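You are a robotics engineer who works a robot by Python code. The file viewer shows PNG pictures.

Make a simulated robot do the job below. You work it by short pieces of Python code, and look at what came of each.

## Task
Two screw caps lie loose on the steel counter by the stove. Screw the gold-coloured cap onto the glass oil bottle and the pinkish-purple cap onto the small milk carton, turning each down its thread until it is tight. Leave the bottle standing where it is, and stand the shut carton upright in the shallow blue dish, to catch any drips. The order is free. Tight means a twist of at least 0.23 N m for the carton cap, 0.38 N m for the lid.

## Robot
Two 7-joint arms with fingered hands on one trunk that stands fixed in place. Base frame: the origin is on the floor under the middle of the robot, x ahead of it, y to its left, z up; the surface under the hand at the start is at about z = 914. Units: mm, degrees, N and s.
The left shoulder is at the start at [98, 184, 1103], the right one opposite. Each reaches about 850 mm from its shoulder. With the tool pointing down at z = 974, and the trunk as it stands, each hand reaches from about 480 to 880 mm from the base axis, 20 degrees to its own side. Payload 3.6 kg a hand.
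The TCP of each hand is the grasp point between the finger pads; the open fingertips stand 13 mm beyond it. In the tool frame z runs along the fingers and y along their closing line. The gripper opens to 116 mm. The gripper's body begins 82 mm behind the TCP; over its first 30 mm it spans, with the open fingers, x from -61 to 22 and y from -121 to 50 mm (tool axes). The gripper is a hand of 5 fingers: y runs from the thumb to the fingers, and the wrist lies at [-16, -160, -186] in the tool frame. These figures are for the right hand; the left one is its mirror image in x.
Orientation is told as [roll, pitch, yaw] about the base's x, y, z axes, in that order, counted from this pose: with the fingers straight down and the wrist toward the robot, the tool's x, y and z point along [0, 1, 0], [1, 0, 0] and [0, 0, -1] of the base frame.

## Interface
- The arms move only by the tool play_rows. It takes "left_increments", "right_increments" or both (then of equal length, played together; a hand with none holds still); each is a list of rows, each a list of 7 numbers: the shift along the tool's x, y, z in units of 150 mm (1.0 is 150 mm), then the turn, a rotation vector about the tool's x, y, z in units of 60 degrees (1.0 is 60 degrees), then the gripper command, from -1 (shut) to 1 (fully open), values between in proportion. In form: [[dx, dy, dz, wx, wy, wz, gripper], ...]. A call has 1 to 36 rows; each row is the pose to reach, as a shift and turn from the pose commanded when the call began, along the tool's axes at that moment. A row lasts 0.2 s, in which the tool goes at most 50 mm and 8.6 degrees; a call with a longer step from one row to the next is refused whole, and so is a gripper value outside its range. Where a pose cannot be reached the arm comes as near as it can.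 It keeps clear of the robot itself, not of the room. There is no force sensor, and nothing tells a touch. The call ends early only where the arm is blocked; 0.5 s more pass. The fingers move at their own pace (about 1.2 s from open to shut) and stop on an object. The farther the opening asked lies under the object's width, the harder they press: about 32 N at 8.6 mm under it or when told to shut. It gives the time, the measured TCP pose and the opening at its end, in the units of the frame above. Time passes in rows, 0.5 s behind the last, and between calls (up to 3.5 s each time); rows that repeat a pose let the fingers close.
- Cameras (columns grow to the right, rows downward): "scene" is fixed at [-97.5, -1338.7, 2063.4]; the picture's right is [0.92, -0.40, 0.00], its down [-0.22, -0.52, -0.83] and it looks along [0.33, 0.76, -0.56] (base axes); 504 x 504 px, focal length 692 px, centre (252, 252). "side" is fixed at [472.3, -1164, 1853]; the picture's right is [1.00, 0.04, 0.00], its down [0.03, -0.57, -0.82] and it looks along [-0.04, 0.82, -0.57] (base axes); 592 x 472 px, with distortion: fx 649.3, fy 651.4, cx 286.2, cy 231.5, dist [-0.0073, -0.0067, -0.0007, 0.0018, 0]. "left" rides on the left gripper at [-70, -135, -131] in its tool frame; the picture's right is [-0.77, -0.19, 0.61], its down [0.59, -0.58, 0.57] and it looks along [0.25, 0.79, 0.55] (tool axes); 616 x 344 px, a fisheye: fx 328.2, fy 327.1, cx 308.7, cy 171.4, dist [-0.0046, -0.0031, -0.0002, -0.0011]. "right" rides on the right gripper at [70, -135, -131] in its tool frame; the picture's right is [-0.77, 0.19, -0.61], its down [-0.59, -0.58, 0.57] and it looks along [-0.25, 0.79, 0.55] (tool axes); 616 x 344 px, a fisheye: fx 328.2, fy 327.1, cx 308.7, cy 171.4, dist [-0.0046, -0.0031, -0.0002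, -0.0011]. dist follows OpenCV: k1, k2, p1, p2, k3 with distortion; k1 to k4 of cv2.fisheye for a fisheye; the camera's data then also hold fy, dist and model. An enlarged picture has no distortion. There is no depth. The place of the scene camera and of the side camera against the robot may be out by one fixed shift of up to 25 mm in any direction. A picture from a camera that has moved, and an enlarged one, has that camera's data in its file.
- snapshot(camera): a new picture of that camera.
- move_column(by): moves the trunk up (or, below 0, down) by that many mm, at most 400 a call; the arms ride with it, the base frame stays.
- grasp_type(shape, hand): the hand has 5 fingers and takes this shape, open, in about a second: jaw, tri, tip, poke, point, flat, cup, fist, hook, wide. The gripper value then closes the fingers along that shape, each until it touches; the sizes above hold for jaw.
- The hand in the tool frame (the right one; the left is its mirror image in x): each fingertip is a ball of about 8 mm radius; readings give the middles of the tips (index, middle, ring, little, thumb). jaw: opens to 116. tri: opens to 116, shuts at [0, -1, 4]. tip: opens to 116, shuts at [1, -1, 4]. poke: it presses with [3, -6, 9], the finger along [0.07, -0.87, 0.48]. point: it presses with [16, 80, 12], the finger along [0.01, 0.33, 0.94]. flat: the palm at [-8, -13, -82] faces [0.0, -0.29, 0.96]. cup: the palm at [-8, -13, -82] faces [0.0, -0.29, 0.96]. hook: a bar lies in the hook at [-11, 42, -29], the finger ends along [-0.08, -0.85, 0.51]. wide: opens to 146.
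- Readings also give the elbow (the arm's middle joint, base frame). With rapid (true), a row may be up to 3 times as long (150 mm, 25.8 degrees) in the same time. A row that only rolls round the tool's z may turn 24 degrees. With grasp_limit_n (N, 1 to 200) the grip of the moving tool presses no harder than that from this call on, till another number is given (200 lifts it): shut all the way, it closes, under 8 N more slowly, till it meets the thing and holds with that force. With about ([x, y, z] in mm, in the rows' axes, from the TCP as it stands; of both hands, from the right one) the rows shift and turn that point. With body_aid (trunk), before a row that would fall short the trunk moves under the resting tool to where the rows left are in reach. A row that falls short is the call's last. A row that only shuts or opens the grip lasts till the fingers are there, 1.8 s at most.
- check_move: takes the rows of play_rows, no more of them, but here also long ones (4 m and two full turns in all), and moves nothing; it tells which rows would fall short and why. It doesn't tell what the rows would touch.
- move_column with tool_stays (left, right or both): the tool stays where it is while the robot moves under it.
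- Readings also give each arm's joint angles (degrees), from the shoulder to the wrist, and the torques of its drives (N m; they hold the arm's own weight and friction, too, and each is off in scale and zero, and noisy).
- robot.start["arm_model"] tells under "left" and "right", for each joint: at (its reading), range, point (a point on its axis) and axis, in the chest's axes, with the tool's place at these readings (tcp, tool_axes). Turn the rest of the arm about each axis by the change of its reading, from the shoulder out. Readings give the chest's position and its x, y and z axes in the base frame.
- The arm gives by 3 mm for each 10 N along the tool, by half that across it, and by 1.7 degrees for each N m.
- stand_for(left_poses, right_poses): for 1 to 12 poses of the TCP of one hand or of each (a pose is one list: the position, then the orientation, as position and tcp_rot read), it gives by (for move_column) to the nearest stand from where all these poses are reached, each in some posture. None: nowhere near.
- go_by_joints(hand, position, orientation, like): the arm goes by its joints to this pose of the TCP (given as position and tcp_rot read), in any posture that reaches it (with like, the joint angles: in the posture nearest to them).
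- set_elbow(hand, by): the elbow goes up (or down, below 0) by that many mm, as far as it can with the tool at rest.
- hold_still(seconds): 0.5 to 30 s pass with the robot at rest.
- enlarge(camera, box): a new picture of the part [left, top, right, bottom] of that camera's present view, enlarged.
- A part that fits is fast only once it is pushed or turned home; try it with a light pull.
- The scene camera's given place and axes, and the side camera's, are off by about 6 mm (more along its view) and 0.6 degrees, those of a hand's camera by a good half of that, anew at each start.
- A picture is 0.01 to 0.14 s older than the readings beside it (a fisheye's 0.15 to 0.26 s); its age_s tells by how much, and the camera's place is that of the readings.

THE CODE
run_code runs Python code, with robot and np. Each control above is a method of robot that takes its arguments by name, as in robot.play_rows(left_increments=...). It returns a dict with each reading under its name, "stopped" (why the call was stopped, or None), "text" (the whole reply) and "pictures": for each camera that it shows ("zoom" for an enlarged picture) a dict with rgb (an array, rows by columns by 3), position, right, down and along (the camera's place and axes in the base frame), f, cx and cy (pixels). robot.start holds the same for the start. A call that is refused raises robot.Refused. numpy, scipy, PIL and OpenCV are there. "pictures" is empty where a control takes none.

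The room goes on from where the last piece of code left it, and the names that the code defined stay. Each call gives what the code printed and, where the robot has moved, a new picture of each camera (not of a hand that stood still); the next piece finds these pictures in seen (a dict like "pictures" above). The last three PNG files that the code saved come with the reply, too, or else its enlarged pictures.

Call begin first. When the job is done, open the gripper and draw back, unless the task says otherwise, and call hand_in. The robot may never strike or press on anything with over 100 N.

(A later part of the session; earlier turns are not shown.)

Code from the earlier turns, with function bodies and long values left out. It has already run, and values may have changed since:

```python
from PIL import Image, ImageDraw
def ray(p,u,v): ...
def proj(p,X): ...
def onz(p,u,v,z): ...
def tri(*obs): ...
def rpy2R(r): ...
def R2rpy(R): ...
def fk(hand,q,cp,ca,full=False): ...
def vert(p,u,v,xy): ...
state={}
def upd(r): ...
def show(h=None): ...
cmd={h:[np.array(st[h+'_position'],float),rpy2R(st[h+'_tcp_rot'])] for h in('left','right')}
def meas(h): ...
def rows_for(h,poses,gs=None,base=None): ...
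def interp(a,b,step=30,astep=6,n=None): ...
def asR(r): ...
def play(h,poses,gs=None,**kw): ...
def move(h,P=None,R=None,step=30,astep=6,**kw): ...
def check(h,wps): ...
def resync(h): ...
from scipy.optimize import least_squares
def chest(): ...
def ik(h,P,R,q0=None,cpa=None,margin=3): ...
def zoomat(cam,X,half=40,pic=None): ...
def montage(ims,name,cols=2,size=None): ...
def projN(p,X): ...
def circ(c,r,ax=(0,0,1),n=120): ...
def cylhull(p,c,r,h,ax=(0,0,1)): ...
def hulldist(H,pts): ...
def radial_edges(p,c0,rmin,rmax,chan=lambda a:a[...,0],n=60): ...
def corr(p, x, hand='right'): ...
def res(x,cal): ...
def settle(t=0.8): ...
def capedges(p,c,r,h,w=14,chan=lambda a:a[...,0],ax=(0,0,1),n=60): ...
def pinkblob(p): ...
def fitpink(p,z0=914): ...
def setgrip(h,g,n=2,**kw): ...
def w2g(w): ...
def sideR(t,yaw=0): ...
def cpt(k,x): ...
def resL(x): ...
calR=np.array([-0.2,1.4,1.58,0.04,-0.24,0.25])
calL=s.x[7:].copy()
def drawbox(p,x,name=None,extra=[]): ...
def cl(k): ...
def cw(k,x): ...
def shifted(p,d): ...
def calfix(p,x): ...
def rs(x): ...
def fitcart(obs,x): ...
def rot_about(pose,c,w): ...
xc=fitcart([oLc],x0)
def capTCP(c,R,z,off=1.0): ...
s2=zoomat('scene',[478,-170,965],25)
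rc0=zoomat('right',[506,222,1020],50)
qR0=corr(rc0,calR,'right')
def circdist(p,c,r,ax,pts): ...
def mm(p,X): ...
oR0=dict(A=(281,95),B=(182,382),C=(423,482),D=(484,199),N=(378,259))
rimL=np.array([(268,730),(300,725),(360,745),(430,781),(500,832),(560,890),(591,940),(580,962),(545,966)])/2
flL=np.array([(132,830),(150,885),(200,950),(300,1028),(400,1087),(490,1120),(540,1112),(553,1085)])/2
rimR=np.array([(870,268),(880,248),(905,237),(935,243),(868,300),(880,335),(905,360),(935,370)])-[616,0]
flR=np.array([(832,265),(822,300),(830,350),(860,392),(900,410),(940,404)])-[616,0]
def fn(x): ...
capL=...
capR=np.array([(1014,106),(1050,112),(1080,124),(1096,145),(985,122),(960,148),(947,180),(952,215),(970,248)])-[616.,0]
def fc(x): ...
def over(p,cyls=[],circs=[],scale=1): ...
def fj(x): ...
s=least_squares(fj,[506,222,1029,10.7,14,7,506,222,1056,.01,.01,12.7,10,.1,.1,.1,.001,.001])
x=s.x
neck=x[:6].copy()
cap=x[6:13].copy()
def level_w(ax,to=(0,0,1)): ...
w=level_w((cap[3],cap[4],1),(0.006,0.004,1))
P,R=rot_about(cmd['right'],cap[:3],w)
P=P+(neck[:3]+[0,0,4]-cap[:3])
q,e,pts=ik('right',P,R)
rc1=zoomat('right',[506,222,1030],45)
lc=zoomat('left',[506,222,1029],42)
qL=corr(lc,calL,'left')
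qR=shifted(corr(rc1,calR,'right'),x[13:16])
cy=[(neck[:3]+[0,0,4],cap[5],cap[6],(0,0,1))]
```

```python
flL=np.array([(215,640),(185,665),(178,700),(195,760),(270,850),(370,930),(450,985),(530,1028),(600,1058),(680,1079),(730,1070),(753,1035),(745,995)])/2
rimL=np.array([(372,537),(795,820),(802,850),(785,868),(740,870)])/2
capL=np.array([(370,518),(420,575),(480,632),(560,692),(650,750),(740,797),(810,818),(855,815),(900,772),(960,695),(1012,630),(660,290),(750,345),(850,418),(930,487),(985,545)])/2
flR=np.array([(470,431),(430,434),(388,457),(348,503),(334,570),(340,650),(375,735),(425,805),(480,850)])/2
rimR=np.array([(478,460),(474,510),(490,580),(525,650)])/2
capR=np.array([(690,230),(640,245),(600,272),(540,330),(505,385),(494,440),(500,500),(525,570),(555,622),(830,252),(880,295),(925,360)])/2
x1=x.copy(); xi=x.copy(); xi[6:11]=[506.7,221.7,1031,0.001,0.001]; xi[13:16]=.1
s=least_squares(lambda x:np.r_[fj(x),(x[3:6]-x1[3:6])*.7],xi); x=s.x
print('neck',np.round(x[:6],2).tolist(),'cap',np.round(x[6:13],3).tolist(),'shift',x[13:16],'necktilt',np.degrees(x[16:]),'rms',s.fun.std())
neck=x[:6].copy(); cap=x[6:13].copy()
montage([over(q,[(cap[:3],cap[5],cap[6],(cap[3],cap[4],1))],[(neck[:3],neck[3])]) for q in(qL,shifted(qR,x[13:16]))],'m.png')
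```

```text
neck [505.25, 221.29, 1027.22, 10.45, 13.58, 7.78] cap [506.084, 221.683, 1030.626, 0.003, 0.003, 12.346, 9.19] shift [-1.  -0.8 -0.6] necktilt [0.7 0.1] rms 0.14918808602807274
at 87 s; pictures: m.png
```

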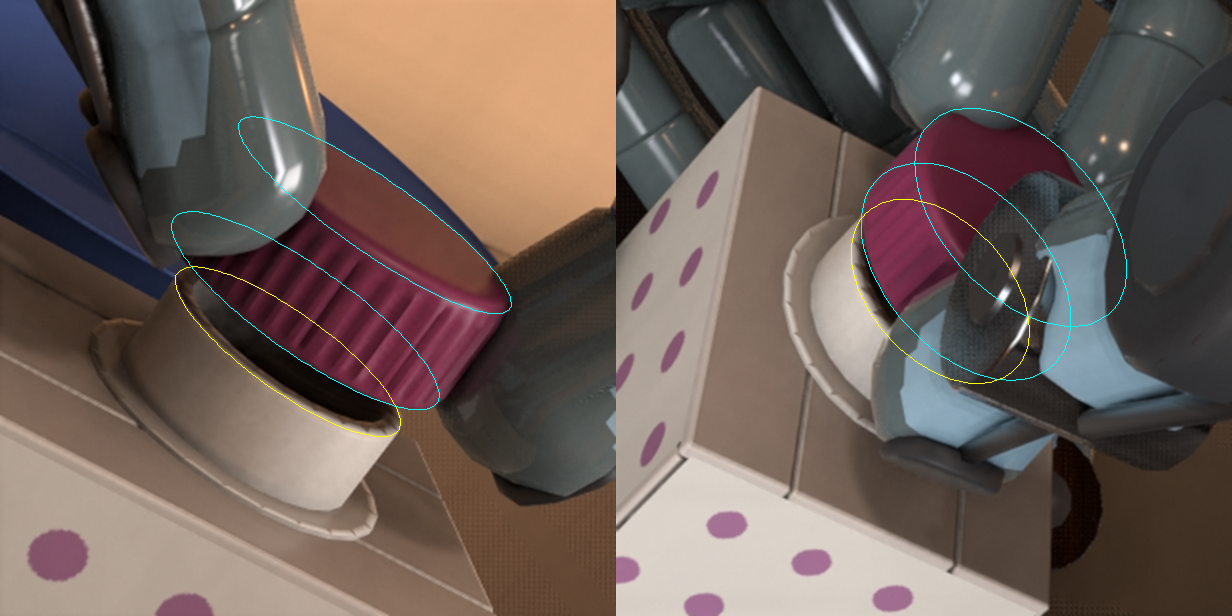

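```python
move('right',cmd['right'][0]+[0,0,6],step=4)
upd(robot.set_elbow(hand='right',by=70)); show('right')
move('right',cmd['right'][0]+[-0.8,-0.4,-7.5],step=3); settle(); show('right')
def lookL(X=[506,222,1027],half=42):
    return zoomat('left',X,half)
BOXL=None
def fixedL(box):
    z=robot.enlarge(camera='left',box=box)['pictures']['zoom']; z['tool']={h:meas(h) for h in('left','right')}; return z
u,v=proj(seen['left'],[506,222,1027]); BOXL=[int(u-42),int(v-42),int(u+42),int(v+42)]
l1=fixedL(BOXL); r1=zoomat('right',[506,222,1030],45)
montage([l1['rgb'],r1['rgb']],'m.png')
```

```text
right [509.1, 220.7, 1051.6] [3.3, -6.9, 69.6] w 13.8 q [80.7, 21.9, -92.4, 75.3, 94.8, -13.4, -4.9] elb [352.9, -197.3, 1325.5]
t 88.4 chest [4.6, 0.2, 1363.3] [0.9999, 0.0, -0.0147]
right [507.5, 218.7, 1043.4] [3.4, -6.7, 69.7] w 13.8 q [79.7, 21.6, -92.2, 74.8, 94.6, -13.3, -5.9] elb [351.4, -201.6, 1322.1]
t 90.3 chest [4.8, 0.3, 1363.2] [0.9999, 0.0, -0.0147]
at 90 s; pictures: scene, side, m.png
```

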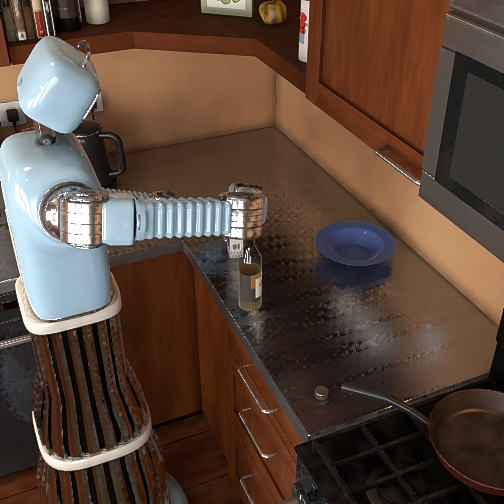

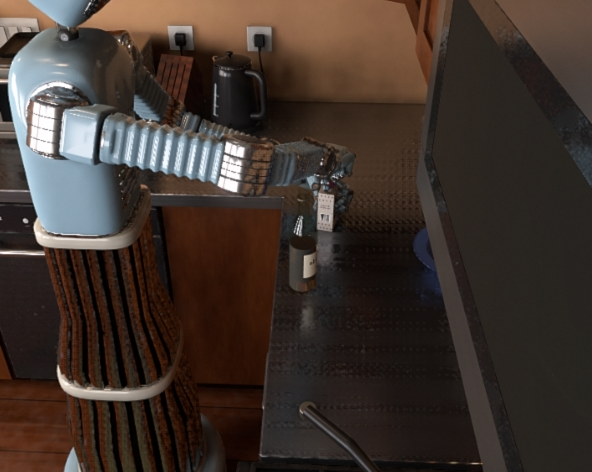

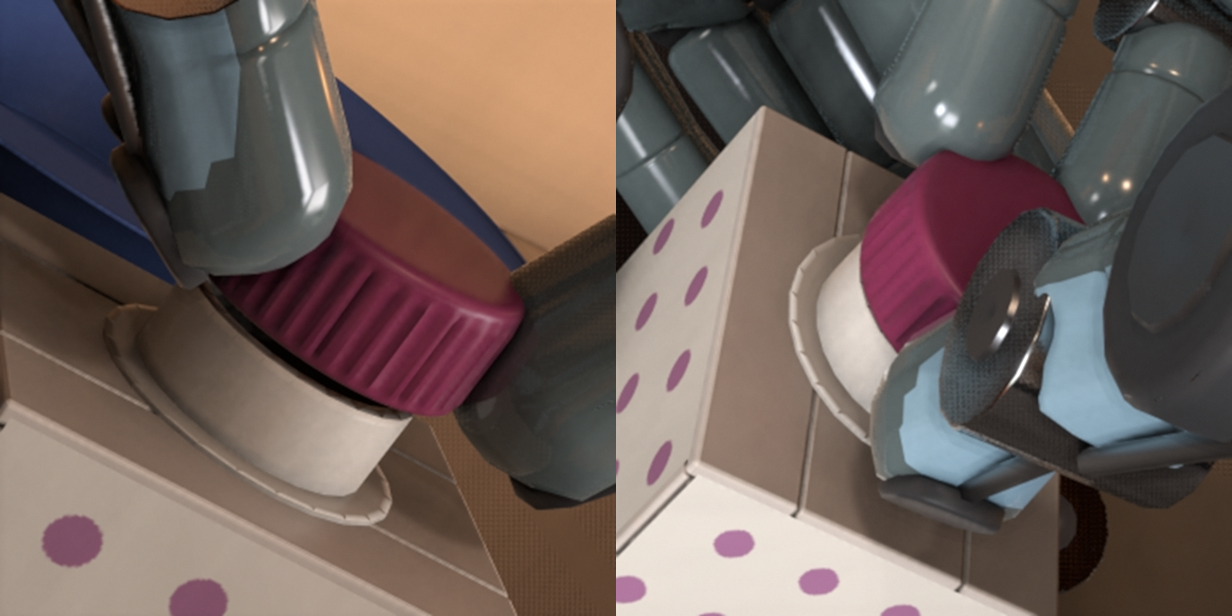

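```python
move('right',cmd['right'][0]+[-0.6,0.6,0]); move('right',cmd['right'][0]+[0,0,-2.5],step=1.3); settle(.6); l0=fixedL(BOXL); show('right'); print(state['right_joint torques'])
move('right',cmd['right'][0]+[0,0,-2.5],step=1.3); settle(.6); show('right'); print(state['right_joint torques'],cmd['right'][0])
l1=fixedL(BOXL); r1=zoomat('right',[506,222,1030],45)
montage([l0['rgb'],l1['rgb'],r1['rgb']],'m.png')
```

```text
right [506.5, 219.4, 1041.2] [3.2, -6.7, 69.7] w 14.6 q [79.5, 21.3, -92.3, 74.5, 94.4, -13.1, -5.8] elb [350.4, -199.7, 1318.4]
t 91.9 chest [4.8, 0.3, 1363.2] [0.9999, 0.0, -0.0148]
[16.38, 4.39, 8.26, -0.07, 0.06, 1.07, -0.06]
right [507.2, 220.1, 1038.6] [3.3, -6.8, 69.8] w 14.5 q [79.2, 21.1, -92.2, 74.2, 94.5, -13.2, -6.3] elb [351.1, -202.1, 1314.0]
t 93.3 chest [4.8, 0.3, 1363.2] [0.9999, 0.0, -0.0148]
[16.33, 4.16, 8.34, -0.3, 0.02, 1.09, -0.05] [ 507.6  221.1 1037.8]
at 93 s; pictures: scene, right, side, m.png
```

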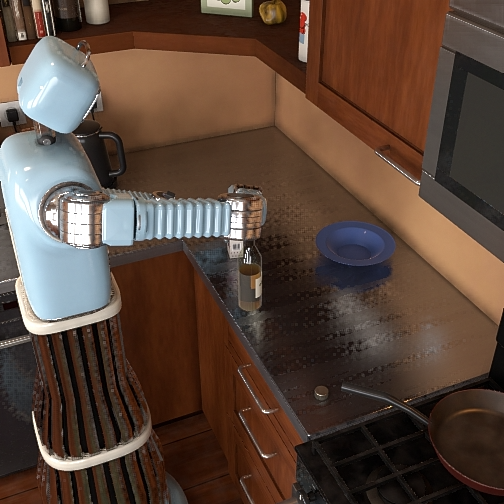

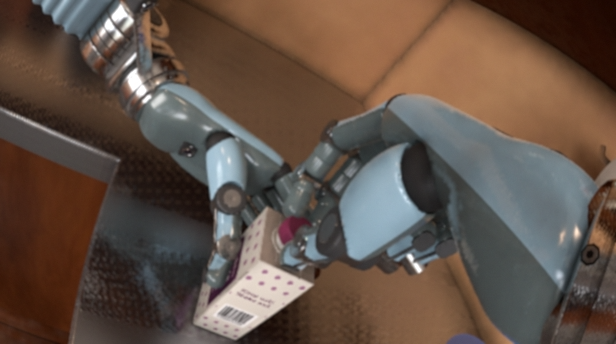

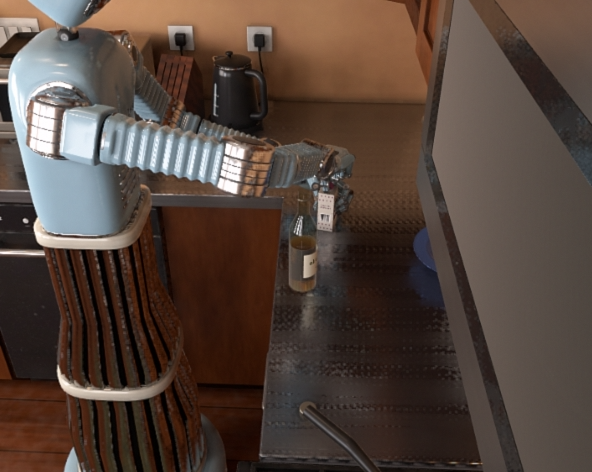

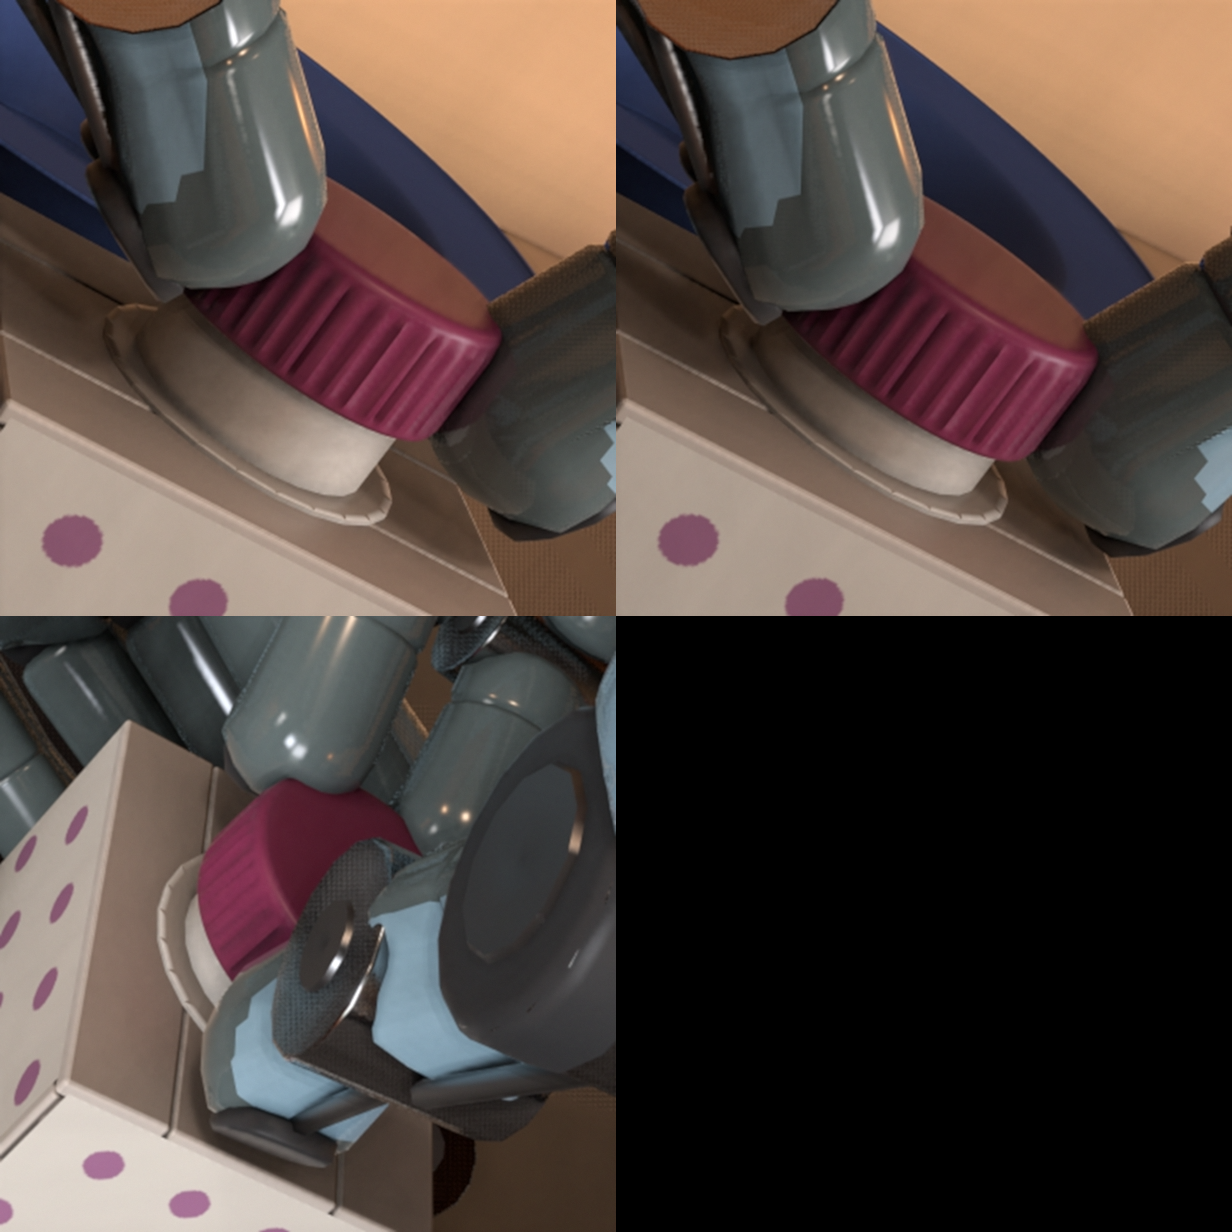

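```python
move('right',cmd['right'][0]+[0,0,-1.5],step=1.5); settle(.6); show('right'); print(state['right_joint torques'],cmd['right'][0])
l2=fixedL(BOXL)
montage([l1['rgb'],l2['rgb']],'m.png')
```

```text
right [506.0, 220.7, 1037.9] [3.3, -6.7, 69.6] w 14.6 q [79.1, 21.1, -92.1, 74.1, 94.5, -13.2, -6.4] elb [349.3, -197.8, 1315.7]
t 94.5 chest [4.7, 0.2, 1363.2] [0.9999, 0.0, -0.0147]
[15.36, 4.39, 7.46, -0.22, 0.01, 0.68, -0.12] [ 507.6  221.1 1036.3]
at 95 s; pictures: scene, side, m.png
```

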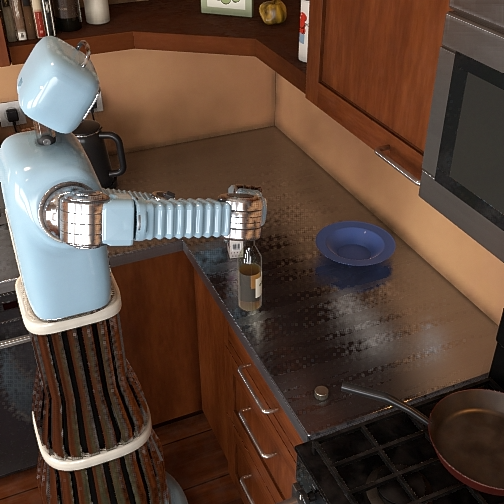

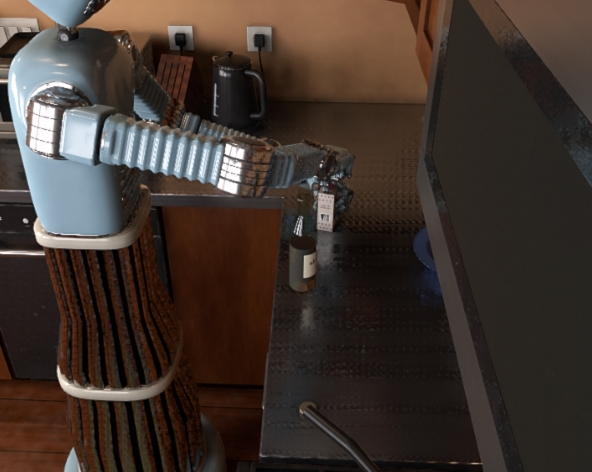

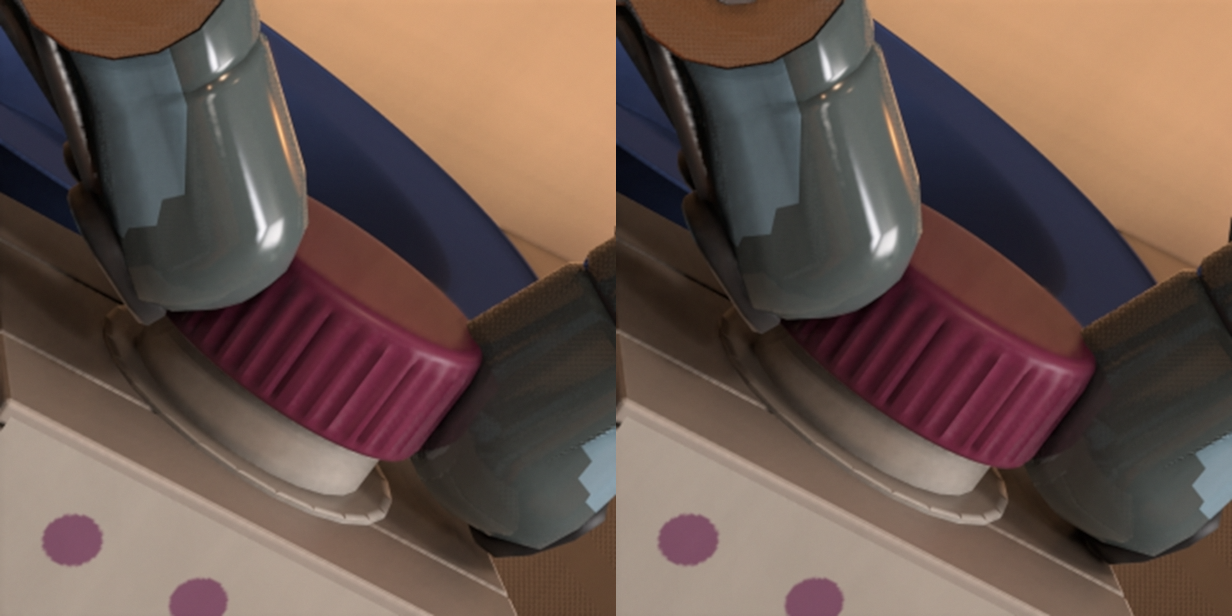

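```python
capT=np.array([0.1,1.3,13.6])
def twist(h,deg,dz=0,c=None,stepdeg=5,**kw):
    P,R=cmd[h]; c=P+R@capT if c is None else np.array(c,float)
    n=int(np.ceil(abs(deg)/stepdeg)); poses=[]
    for i in range(1,n+1):
        p,r=rot_about((P,R),c,[0,0,deg*i/n]); poses.append((p+[0,0,dz*i/n],r))
    return play(h,poses,**kw)
CAX=cmd['right'][0]+cmd['right'][1]@capT; print(CAX)
ims=[]
twist('right',-30,-0.1); settle(.6); show('right'); print(state['right_joint torques'],state['left_joint torques']); ims.append(fixedL(BOXL)['rgb'])
twist('right',-35,-0.1); settle(.6); show('right'); print(state['right_joint torques'],state['left_joint torques']); ims.append(fixedL(BOXL)['rgb'])
montage(ims,'m.png')
```

```text
[ 507.7  224.1 1023. ]
right [506.4, 220.5, 1038.4] [3.6, -6.7, 40.0] w 14.6 q [61.2, 15.8, -71.6, 88.8, 19.3, -49.5, 59.2] elb [314.5, -199.7, 1224.6]
t 96.7 chest [4.8, 1.0, 1363.4] [0.9999, 0.0, -0.015]
[12.85, 0.13, 7.3, 2.58, -0.64, 0.5, -0.19] [9.68, 8.03, 4.93, 2.7, 0.66, 0.45, -0.06]
right [505.1, 221.7, 1037.8] [3.5, -6.7, 4.7] w 15.3 q [59.1, -1.9, -69.7, 80.6, -0.4, -84.1, 84.7] elb [290.9, -109.7, 1199.7]
t 99.1 chest [4.6, 0.8, 1363.1] [0.9999, 0.0, -0.0152]
[12.57, -4.89, 5.73, 2.84, -0.92, 0.3, -0.19] [10.54, 8.29, 4.96, 2.25, 0.63, 0.42, -0.08]
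at 99 s; pictures: scene, right, side, m.png
```

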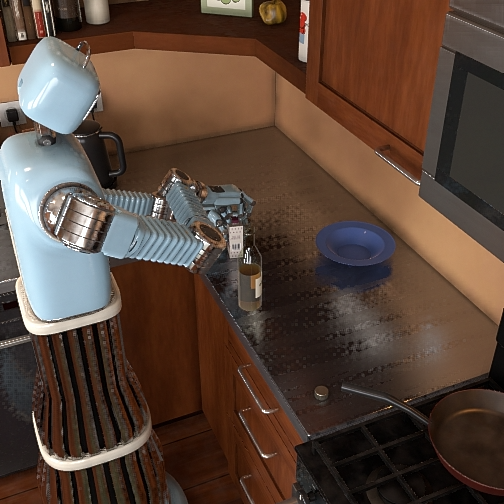

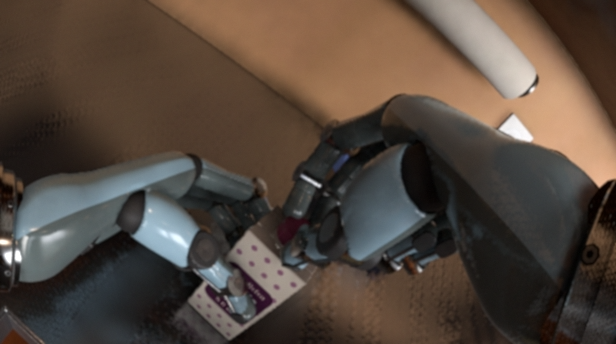

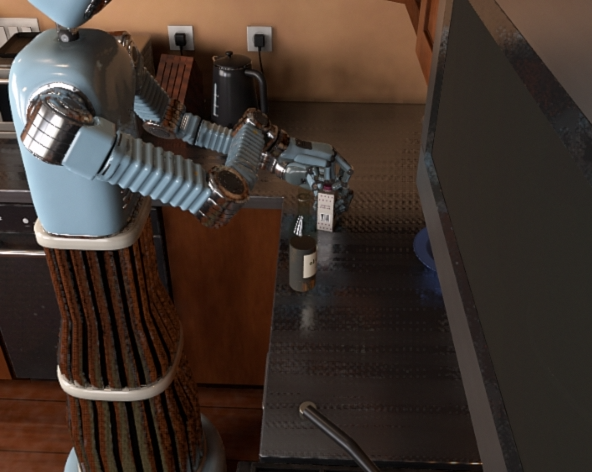

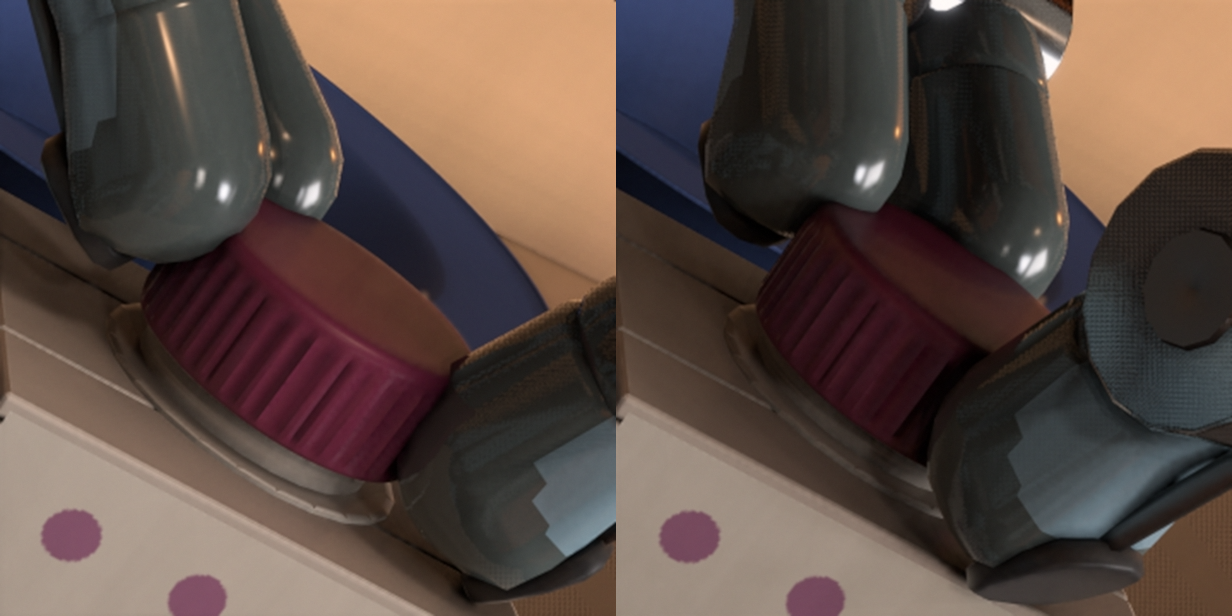

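```python
def gripramp(h,ws,**kw): return play(h,[tuple(cmd[h])]*len(ws),[w2g(w) if w>0 else -1 for w in ws],**kw)
gripramp('right',[14,18,24,30,36,36])
move('right',cmd['right'][0]+[0,0,4],step=3)
def capPose(c,yaw,z,pitch=0,off=1.0):
    R=rpy2R([0,pitch,yaw]); p=np.r_[c[:2],z]-R@np.array([0,off,4.5])+[0,0,-4.5]; return p,R
CAX=np.array([507.2,223.2])
P,R=capPose(CAX,58,1040,2); move('right',P,R,step=5,astep=5); settle(.6); show('right'); la=fixedL(BOXL)
P,R=capPose(CAX,58,1034.5,2); move('right',P,R,step=2); settle(.6); show('right'); print(state['right_joint torques'],state['right_fingertips']); lb=fixedL(BOXL)
BOXW=[BOXL[0]-25,BOXL[1]-25,BOXL[2]+25,BOXL[3]+25]
lw=fixedL(BOXW); r1=zoomat('right',[506,222,1030],55)
montage([la['rgb'],lb['rgb'],lw['rgb'],r1['rgb']],'m.png')
```

```text
right [505.3, 221.5, 1041.0] [-0.1, 2.0, 57.8] w 37.1 q [74.2, 17.2, -79.2, 79.1, 53.5, -37.9, 30.8] elb [344.7, -184.0, 1289.5]
t 105.6 chest [4.2, -0.2, 1362.7] [0.9999, 0.0, -0.0148]
right [506.9, 222.4, 1035.1] [-0.1, 2.0, 57.8] w 37.1 q [73.7, 17.0, -79.4, 78.5, 53.2, -37.4, 30.5] elb [342.9, -183.0, 1283.7]
t 107.0 chest [4.2, -0.2, 1362.7] [0.9999, 0.0, -0.0147]
[15.43, 3.23, 8.59, 0.9, -0.44, 0.76, -0.15] [[9.7, 26.1, 4.1], [-9.7, 25.5, 3.6], [-25.5, -25.3, -51.4], [-37.1, -29.0, -60.8], [-0.4, -24.7, 4.7]]
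at 107 s; pictures: scene, right, left, side, m.png
```

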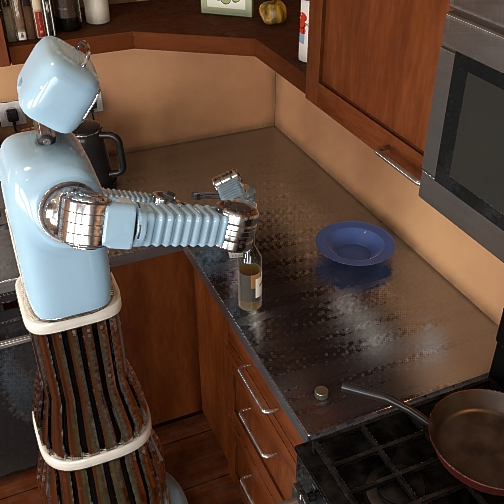

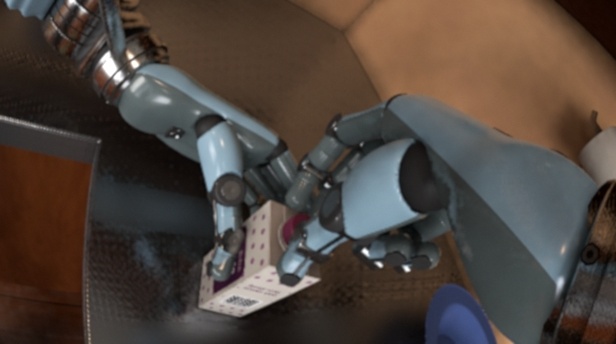

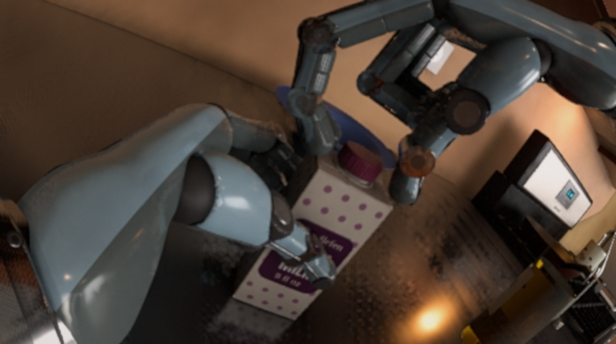

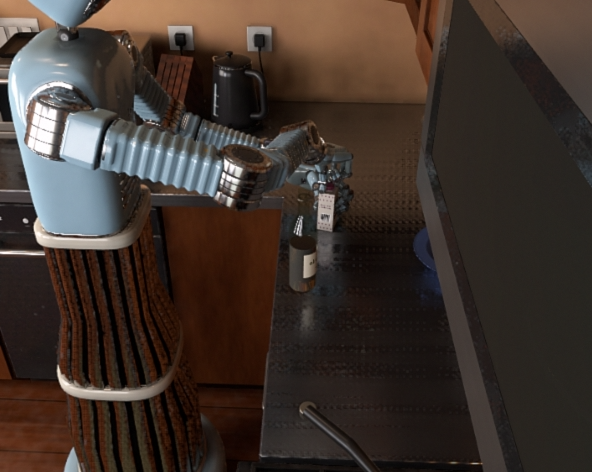

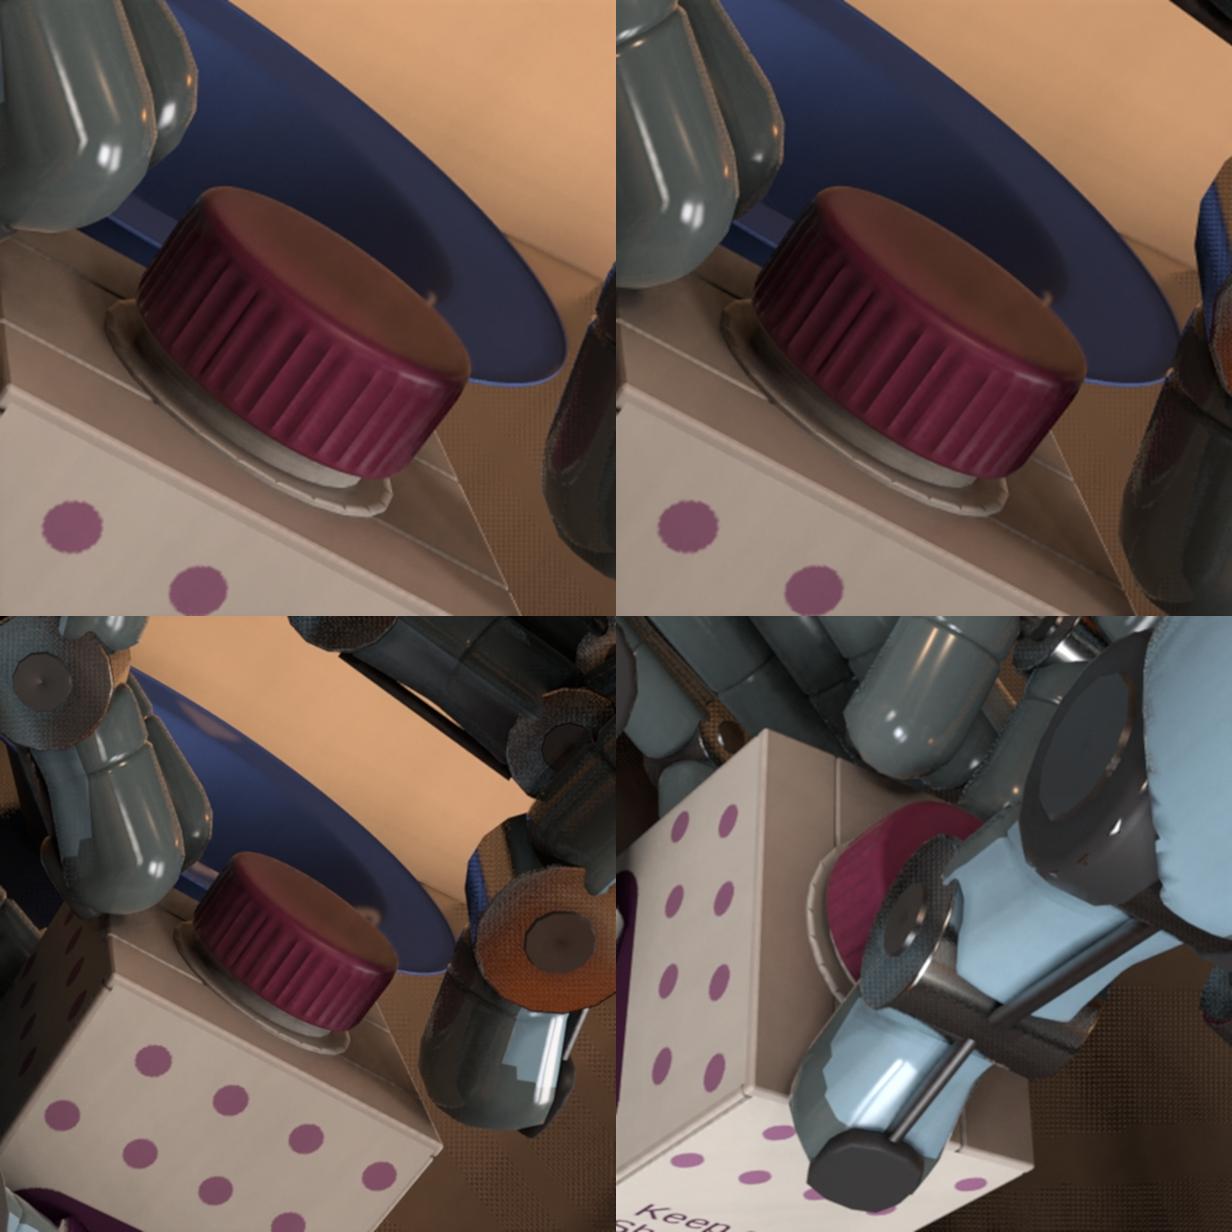

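```python
def tq(h): return np.array(state[h+'_joint torques'])
def jac(h):
    cp,ca=chest(); P,R,pts,ax=fk(h,state[h+'_joint angles'],cp,ca,True)
    return np.array([np.r_[np.cross(a,(P-p)/1000),a] for p,a in zip(pts,ax)])
def wrench(h,dt):
    J=jac(h); sig=np.array([.3,.3,.25,.25,.08,.08,.05]); return np.linalg.lstsq(J/sig[:,None],dt/sig,rcond=None)[0]
P,R=capPose(CAX,58,1033.7,2); move('right',P,R)
gripramp('right',[30,25,21,18,15,12,9,6,0,0],grasp_limit_n=20); settle(.5); show('right'); print(state['right_fingertips']); ims=[fixedL(BOXL)['rgb']]
for k in range(3):
    twist('right',-18,-0.1,c=np.r_[CAX,1030]); settle(.5); print(state['right_tcp_rot'],state['right_position'],state['right_width'],state['right_fingertips'],tq('right'),tq('left')); ims.append(fixedL(BOXL)['rgb'])
montage(ims,'m.png')
```

```text
right [507.0, 222.9, 1034.6] [-0.1, 1.9, 57.8] w 24.4 q [73.6, 16.9, -79.4, 78.4, 53.1, -37.4, 30.6] elb [344.2, -182.7, 1285.4]
t 110.9 chest [4.1, -0.2, 1362.7] [0.9999, 0.0, -0.0147]
[[9.5, 24.0, 4.7], [-8.7, 18.2, 4.2], [-26.2, -24.3, -64.9], [-38.4, -26.9, -72.5], [-0.6, -17.4, 5.5]]
[0.1, 1.7, 40.1] [504.7, 224.7, 1035.6] 17.0 [[9.5, 24.0, 4.7], [-9.8, 19.0, 3.5], [-26.2, -24.3, -64.9], [-38.4, -26.9, -72.5], [1.5, -15.0, 3.3]] [14.1  4.8  7.5  0.5 -1.3 -0.5 -0.3] [ 6.9  9.8  4.6  1.5  0.3  0.3 -0.2]
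[0.7, 1.8, 22.5] [503.6, 225.5, 1035.8] 12.1 [[10.8, 21.1, 4.0], [-9.0, 18.2, 3.9], [-26.2, -24.3, -64.9], [-38.4, -26.9, -72.5], [-0.6, -13.3, 4.9]] [12.3  6.3  5.9  0.3 -1.3 -1.3 -0.3] [ 5.5 10.3  5.9  0.1  0.2  1.1 -0.1]
[0.5, 1.5, 4.3] [506.6, 224.9, 1037.5] 14.2 [[8.9, 11.3, 3.9], [-9.1, 10.2, 3.6], [-26.2, -24.3, -64.9], [-38.4, -26.9, -72.5], [2.0, -0.3, -1.2]] [ 9.8  1.9  4.2  0.5  0.6 -2.  -0.5] [ 5.2 12.5  7.6 -2.5 -0.1  3.4  0. ]
at 116 s; pictures: scene, right, left, side, m.png
```

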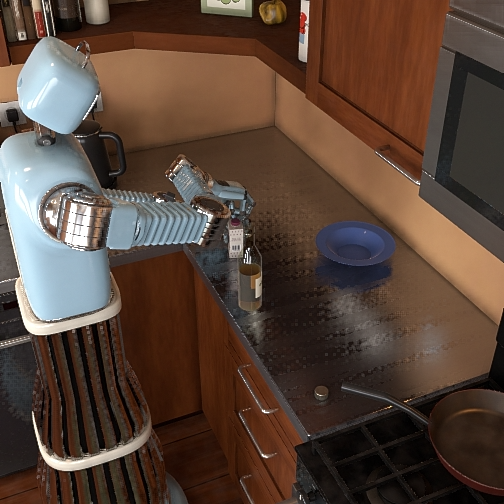

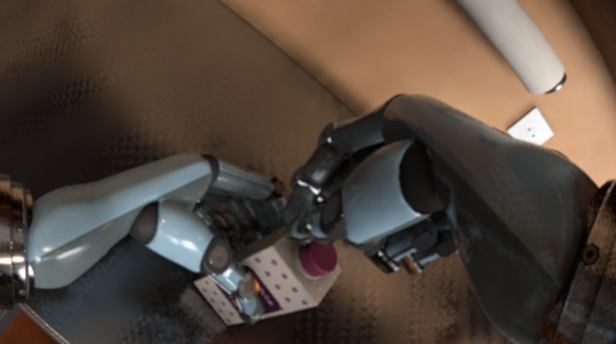

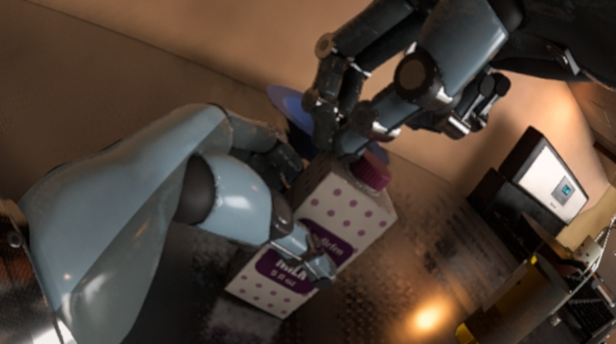

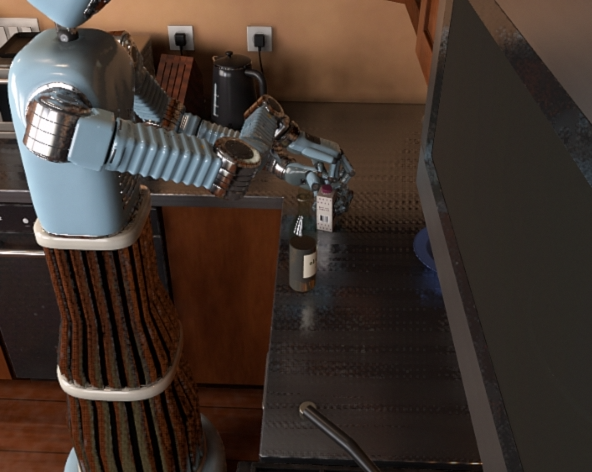

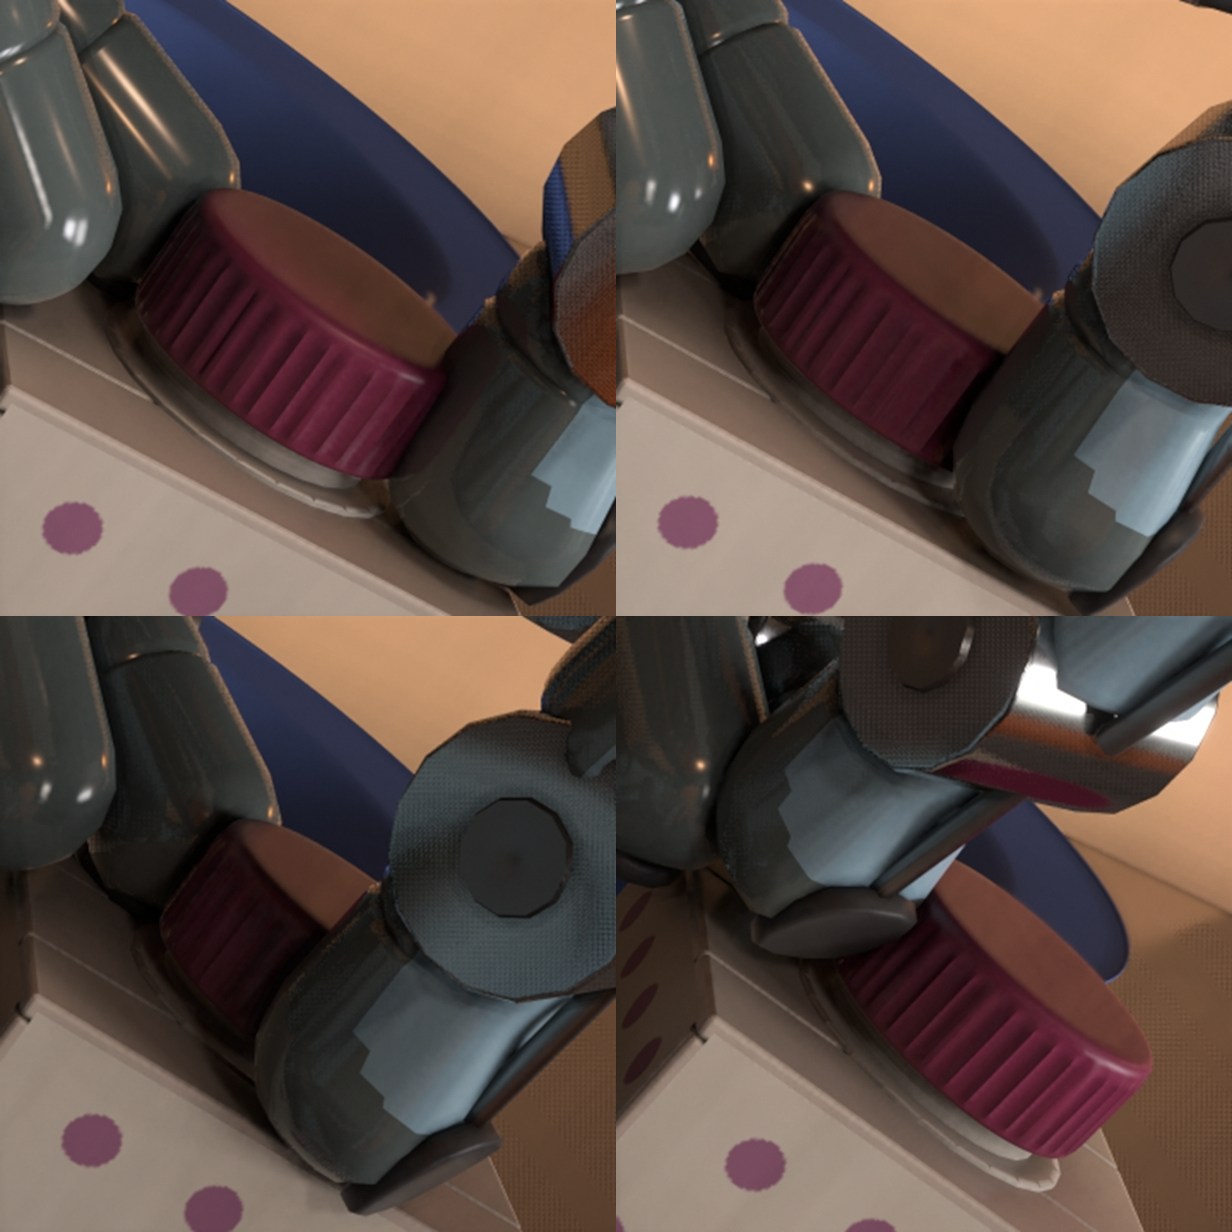

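```python
move('right',cmd['right'][0]+[0,0,25],step=3); setgrip('right',w2g(40)); move('right',cmd['right'][0]+[0,0,25],step=10); settle(); show(); print(tq('left'),state['left_fingertips'])
lc=zoomat('left',[506,222,985],105); rc=zoomat('right',[506,215,1000],70); sc=zoomat('side',[516,222,1000],45); s2=zoomat('scene',[510,230,1000],35)
montage([lc['rgb'],rc['rgb'],sc['rgb'],s2['rgb']],'m.png')
```

```text
!! off by 8.132921802478789 0.729483322685273
clock: 118.0
left_position: [505.1, 218.1, 980.3]
left_tcp_rot: [-69.9, -3.2, -1.4]
left_width: 36.4
left_shape: jaw
left_fingertips: [[-9.5, 26.6, 6.3], [9.0, 29.6, 4.8], [27.2, 33.5, -0.4], [43.9, 24.0, -17.0], [-1.3, -24.2, 3.6]]
left_joint angles: [5.2, 41.4, -15.0, 74.3, 137.9, -38.6, -31.7]
left_joint torques: [0.41, 10.69, 2.51, -5.06, -1.76, 3.52, -0.14]
left_elbow: [75.7, 390.9, 1126.0]
right_position: [504.6, 223.5, 1050.5]
right_tcp_rot: [0.5, 2.5, 4.2]
right_width: 12.9
right_shape: tri
right_fingertips: [[9.2, 9.7, 4.1], [-9.5, 12.7, 7.2], [-26.2, -24.3, -64.9], [-38.4, -26.9, -72
Traceback (most recent call last):
  File "code35", line 1, in <module>
    move('right',cmd['right'][0]+[0,0,25],step=3); setgrip('right',w2g(40)); move('right',cmd['right'][0]+[0,0,25],step=10); settle(); show(); print(tq('left'),state['left_fingertips'])
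    ~~~~^^^^^^^^^^^^^^^^^^^^^^^^^^^^^^^^^^^^^^^^^
  File "code4", line 50, in move
    return play(h,interp(cmd[h],(P,R),step,astep),**kw)
  File "code4", line 46, in play
    print('!! off by',e,ea); print(r['text'][:600]); raise RuntimeError('move fell short')
                                                     ^^^^^^^^^^^^^^^^^^^^^^^^^^^^^^^^^^^^^
RuntimeError: move fell short
at 118 s; pictures: scene, right, left, side
```

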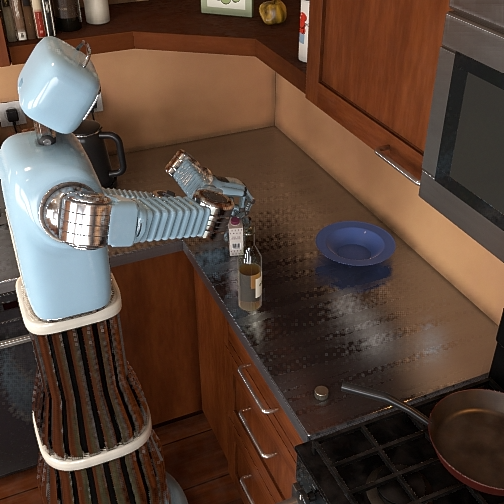

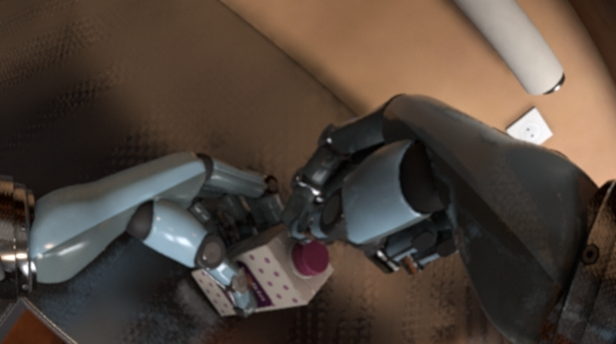

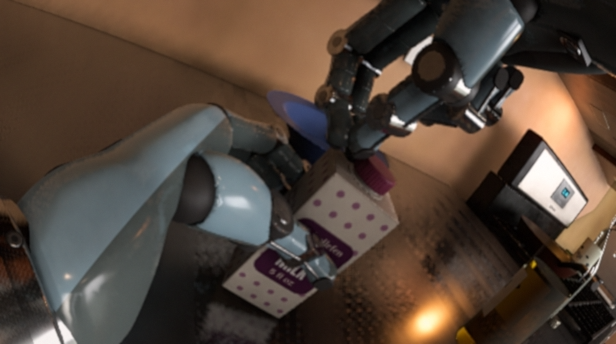

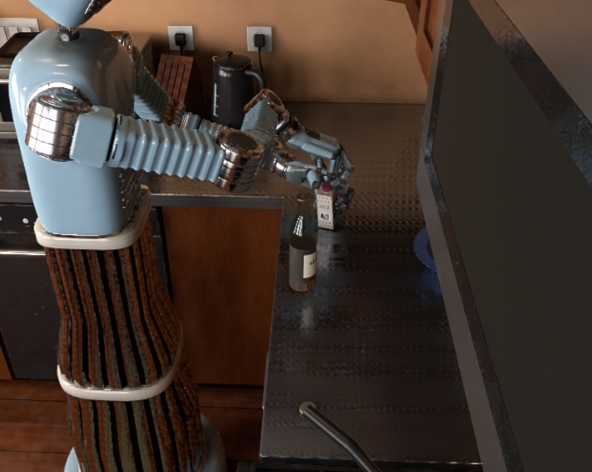

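```python
lw=fixedL([BOXL[0]-50,BOXL[1]-50,BOXL[2]+40,BOXL[3]+40]); rc=zoomat('right',[506,215,1030],70)
move('right',cmd['right'][0]+[0,0,-18],step=4); settle(.5); show(); print(tq('left'),tq('right'))
gripramp('right',[8,14,18,22,26,30,30]); settle(.5); show(); print(tq('left'),tq('right'),state['right_fingertips'])
lw2=fixedL([BOXL[0]-50,BOXL[1]-50,BOXL[2]+40,BOXL[3]+40]); rc2=zoomat('right',[506,215,1030],70)
montage([lw['rgb'],rc['rgb'],lw2['rgb'],rc2['rgb']],'m.png')
```

```text
left [503.8, 218.4, 976.8] [-69.7, -2.7, -1.3] w 36.4 q [5.3, 41.4, -15.3, 74.0, 137.7, -38.4, -31.5] elb [75.7, 390.9, 1126.0]
right [507.4, 224.3, 1042.1] [0.3, 1.9, 4.2] w 13.7 q [73.3, -1.3, -76.1, 74.0, 22.3, -82.7, 88.9] elb [320.2, -90.6, 1263.8]
t 120.0 chest [4.8, 0.7, 1363.1] [0.9999, -0.0002, -0.0148]
[ 3.8 10.9  4.5 -2.1 -0.5  2.4  0. ] [12.6  1.6  5.2  1.2 -0.5 -1.4 -0.5]
left [504.0, 223.1, 974.8] [-70.4, -2.1, -0.9] w 36.4 q [5.4, 41.3, -15.1, 73.0, 138.1, -38.8, -31.2] elb [77.8, 390.8, 1128.6]
right [505.3, 223.3, 1040.3] [0.0, 1.9, 4.1] w 29.7 q [73.3, -1.4, -76.2, 74.3, 22.4, -83.3, 89.0] elb [320.2, -90.6, 1263.8]
t 122.4 chest [5.4, 0.7, 1362.8] [0.9999, 0.0, -0.0148]
[ 6.6  8.7  2.4  1.6 -0.3  0.2 -0.3] [14.3 -0.4  7.3  1.6 -1.7 -0.  -0.1] [[9.2, 23.2, 4.2], [-9.1, 22.8, 4.8], [-26.1, -27.2, -52.1], [-36.7, -28.5, -59.6], [0.3, -23.2, 4.3]]
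at 122 s; pictures: scene, right, left, side, m.png
```

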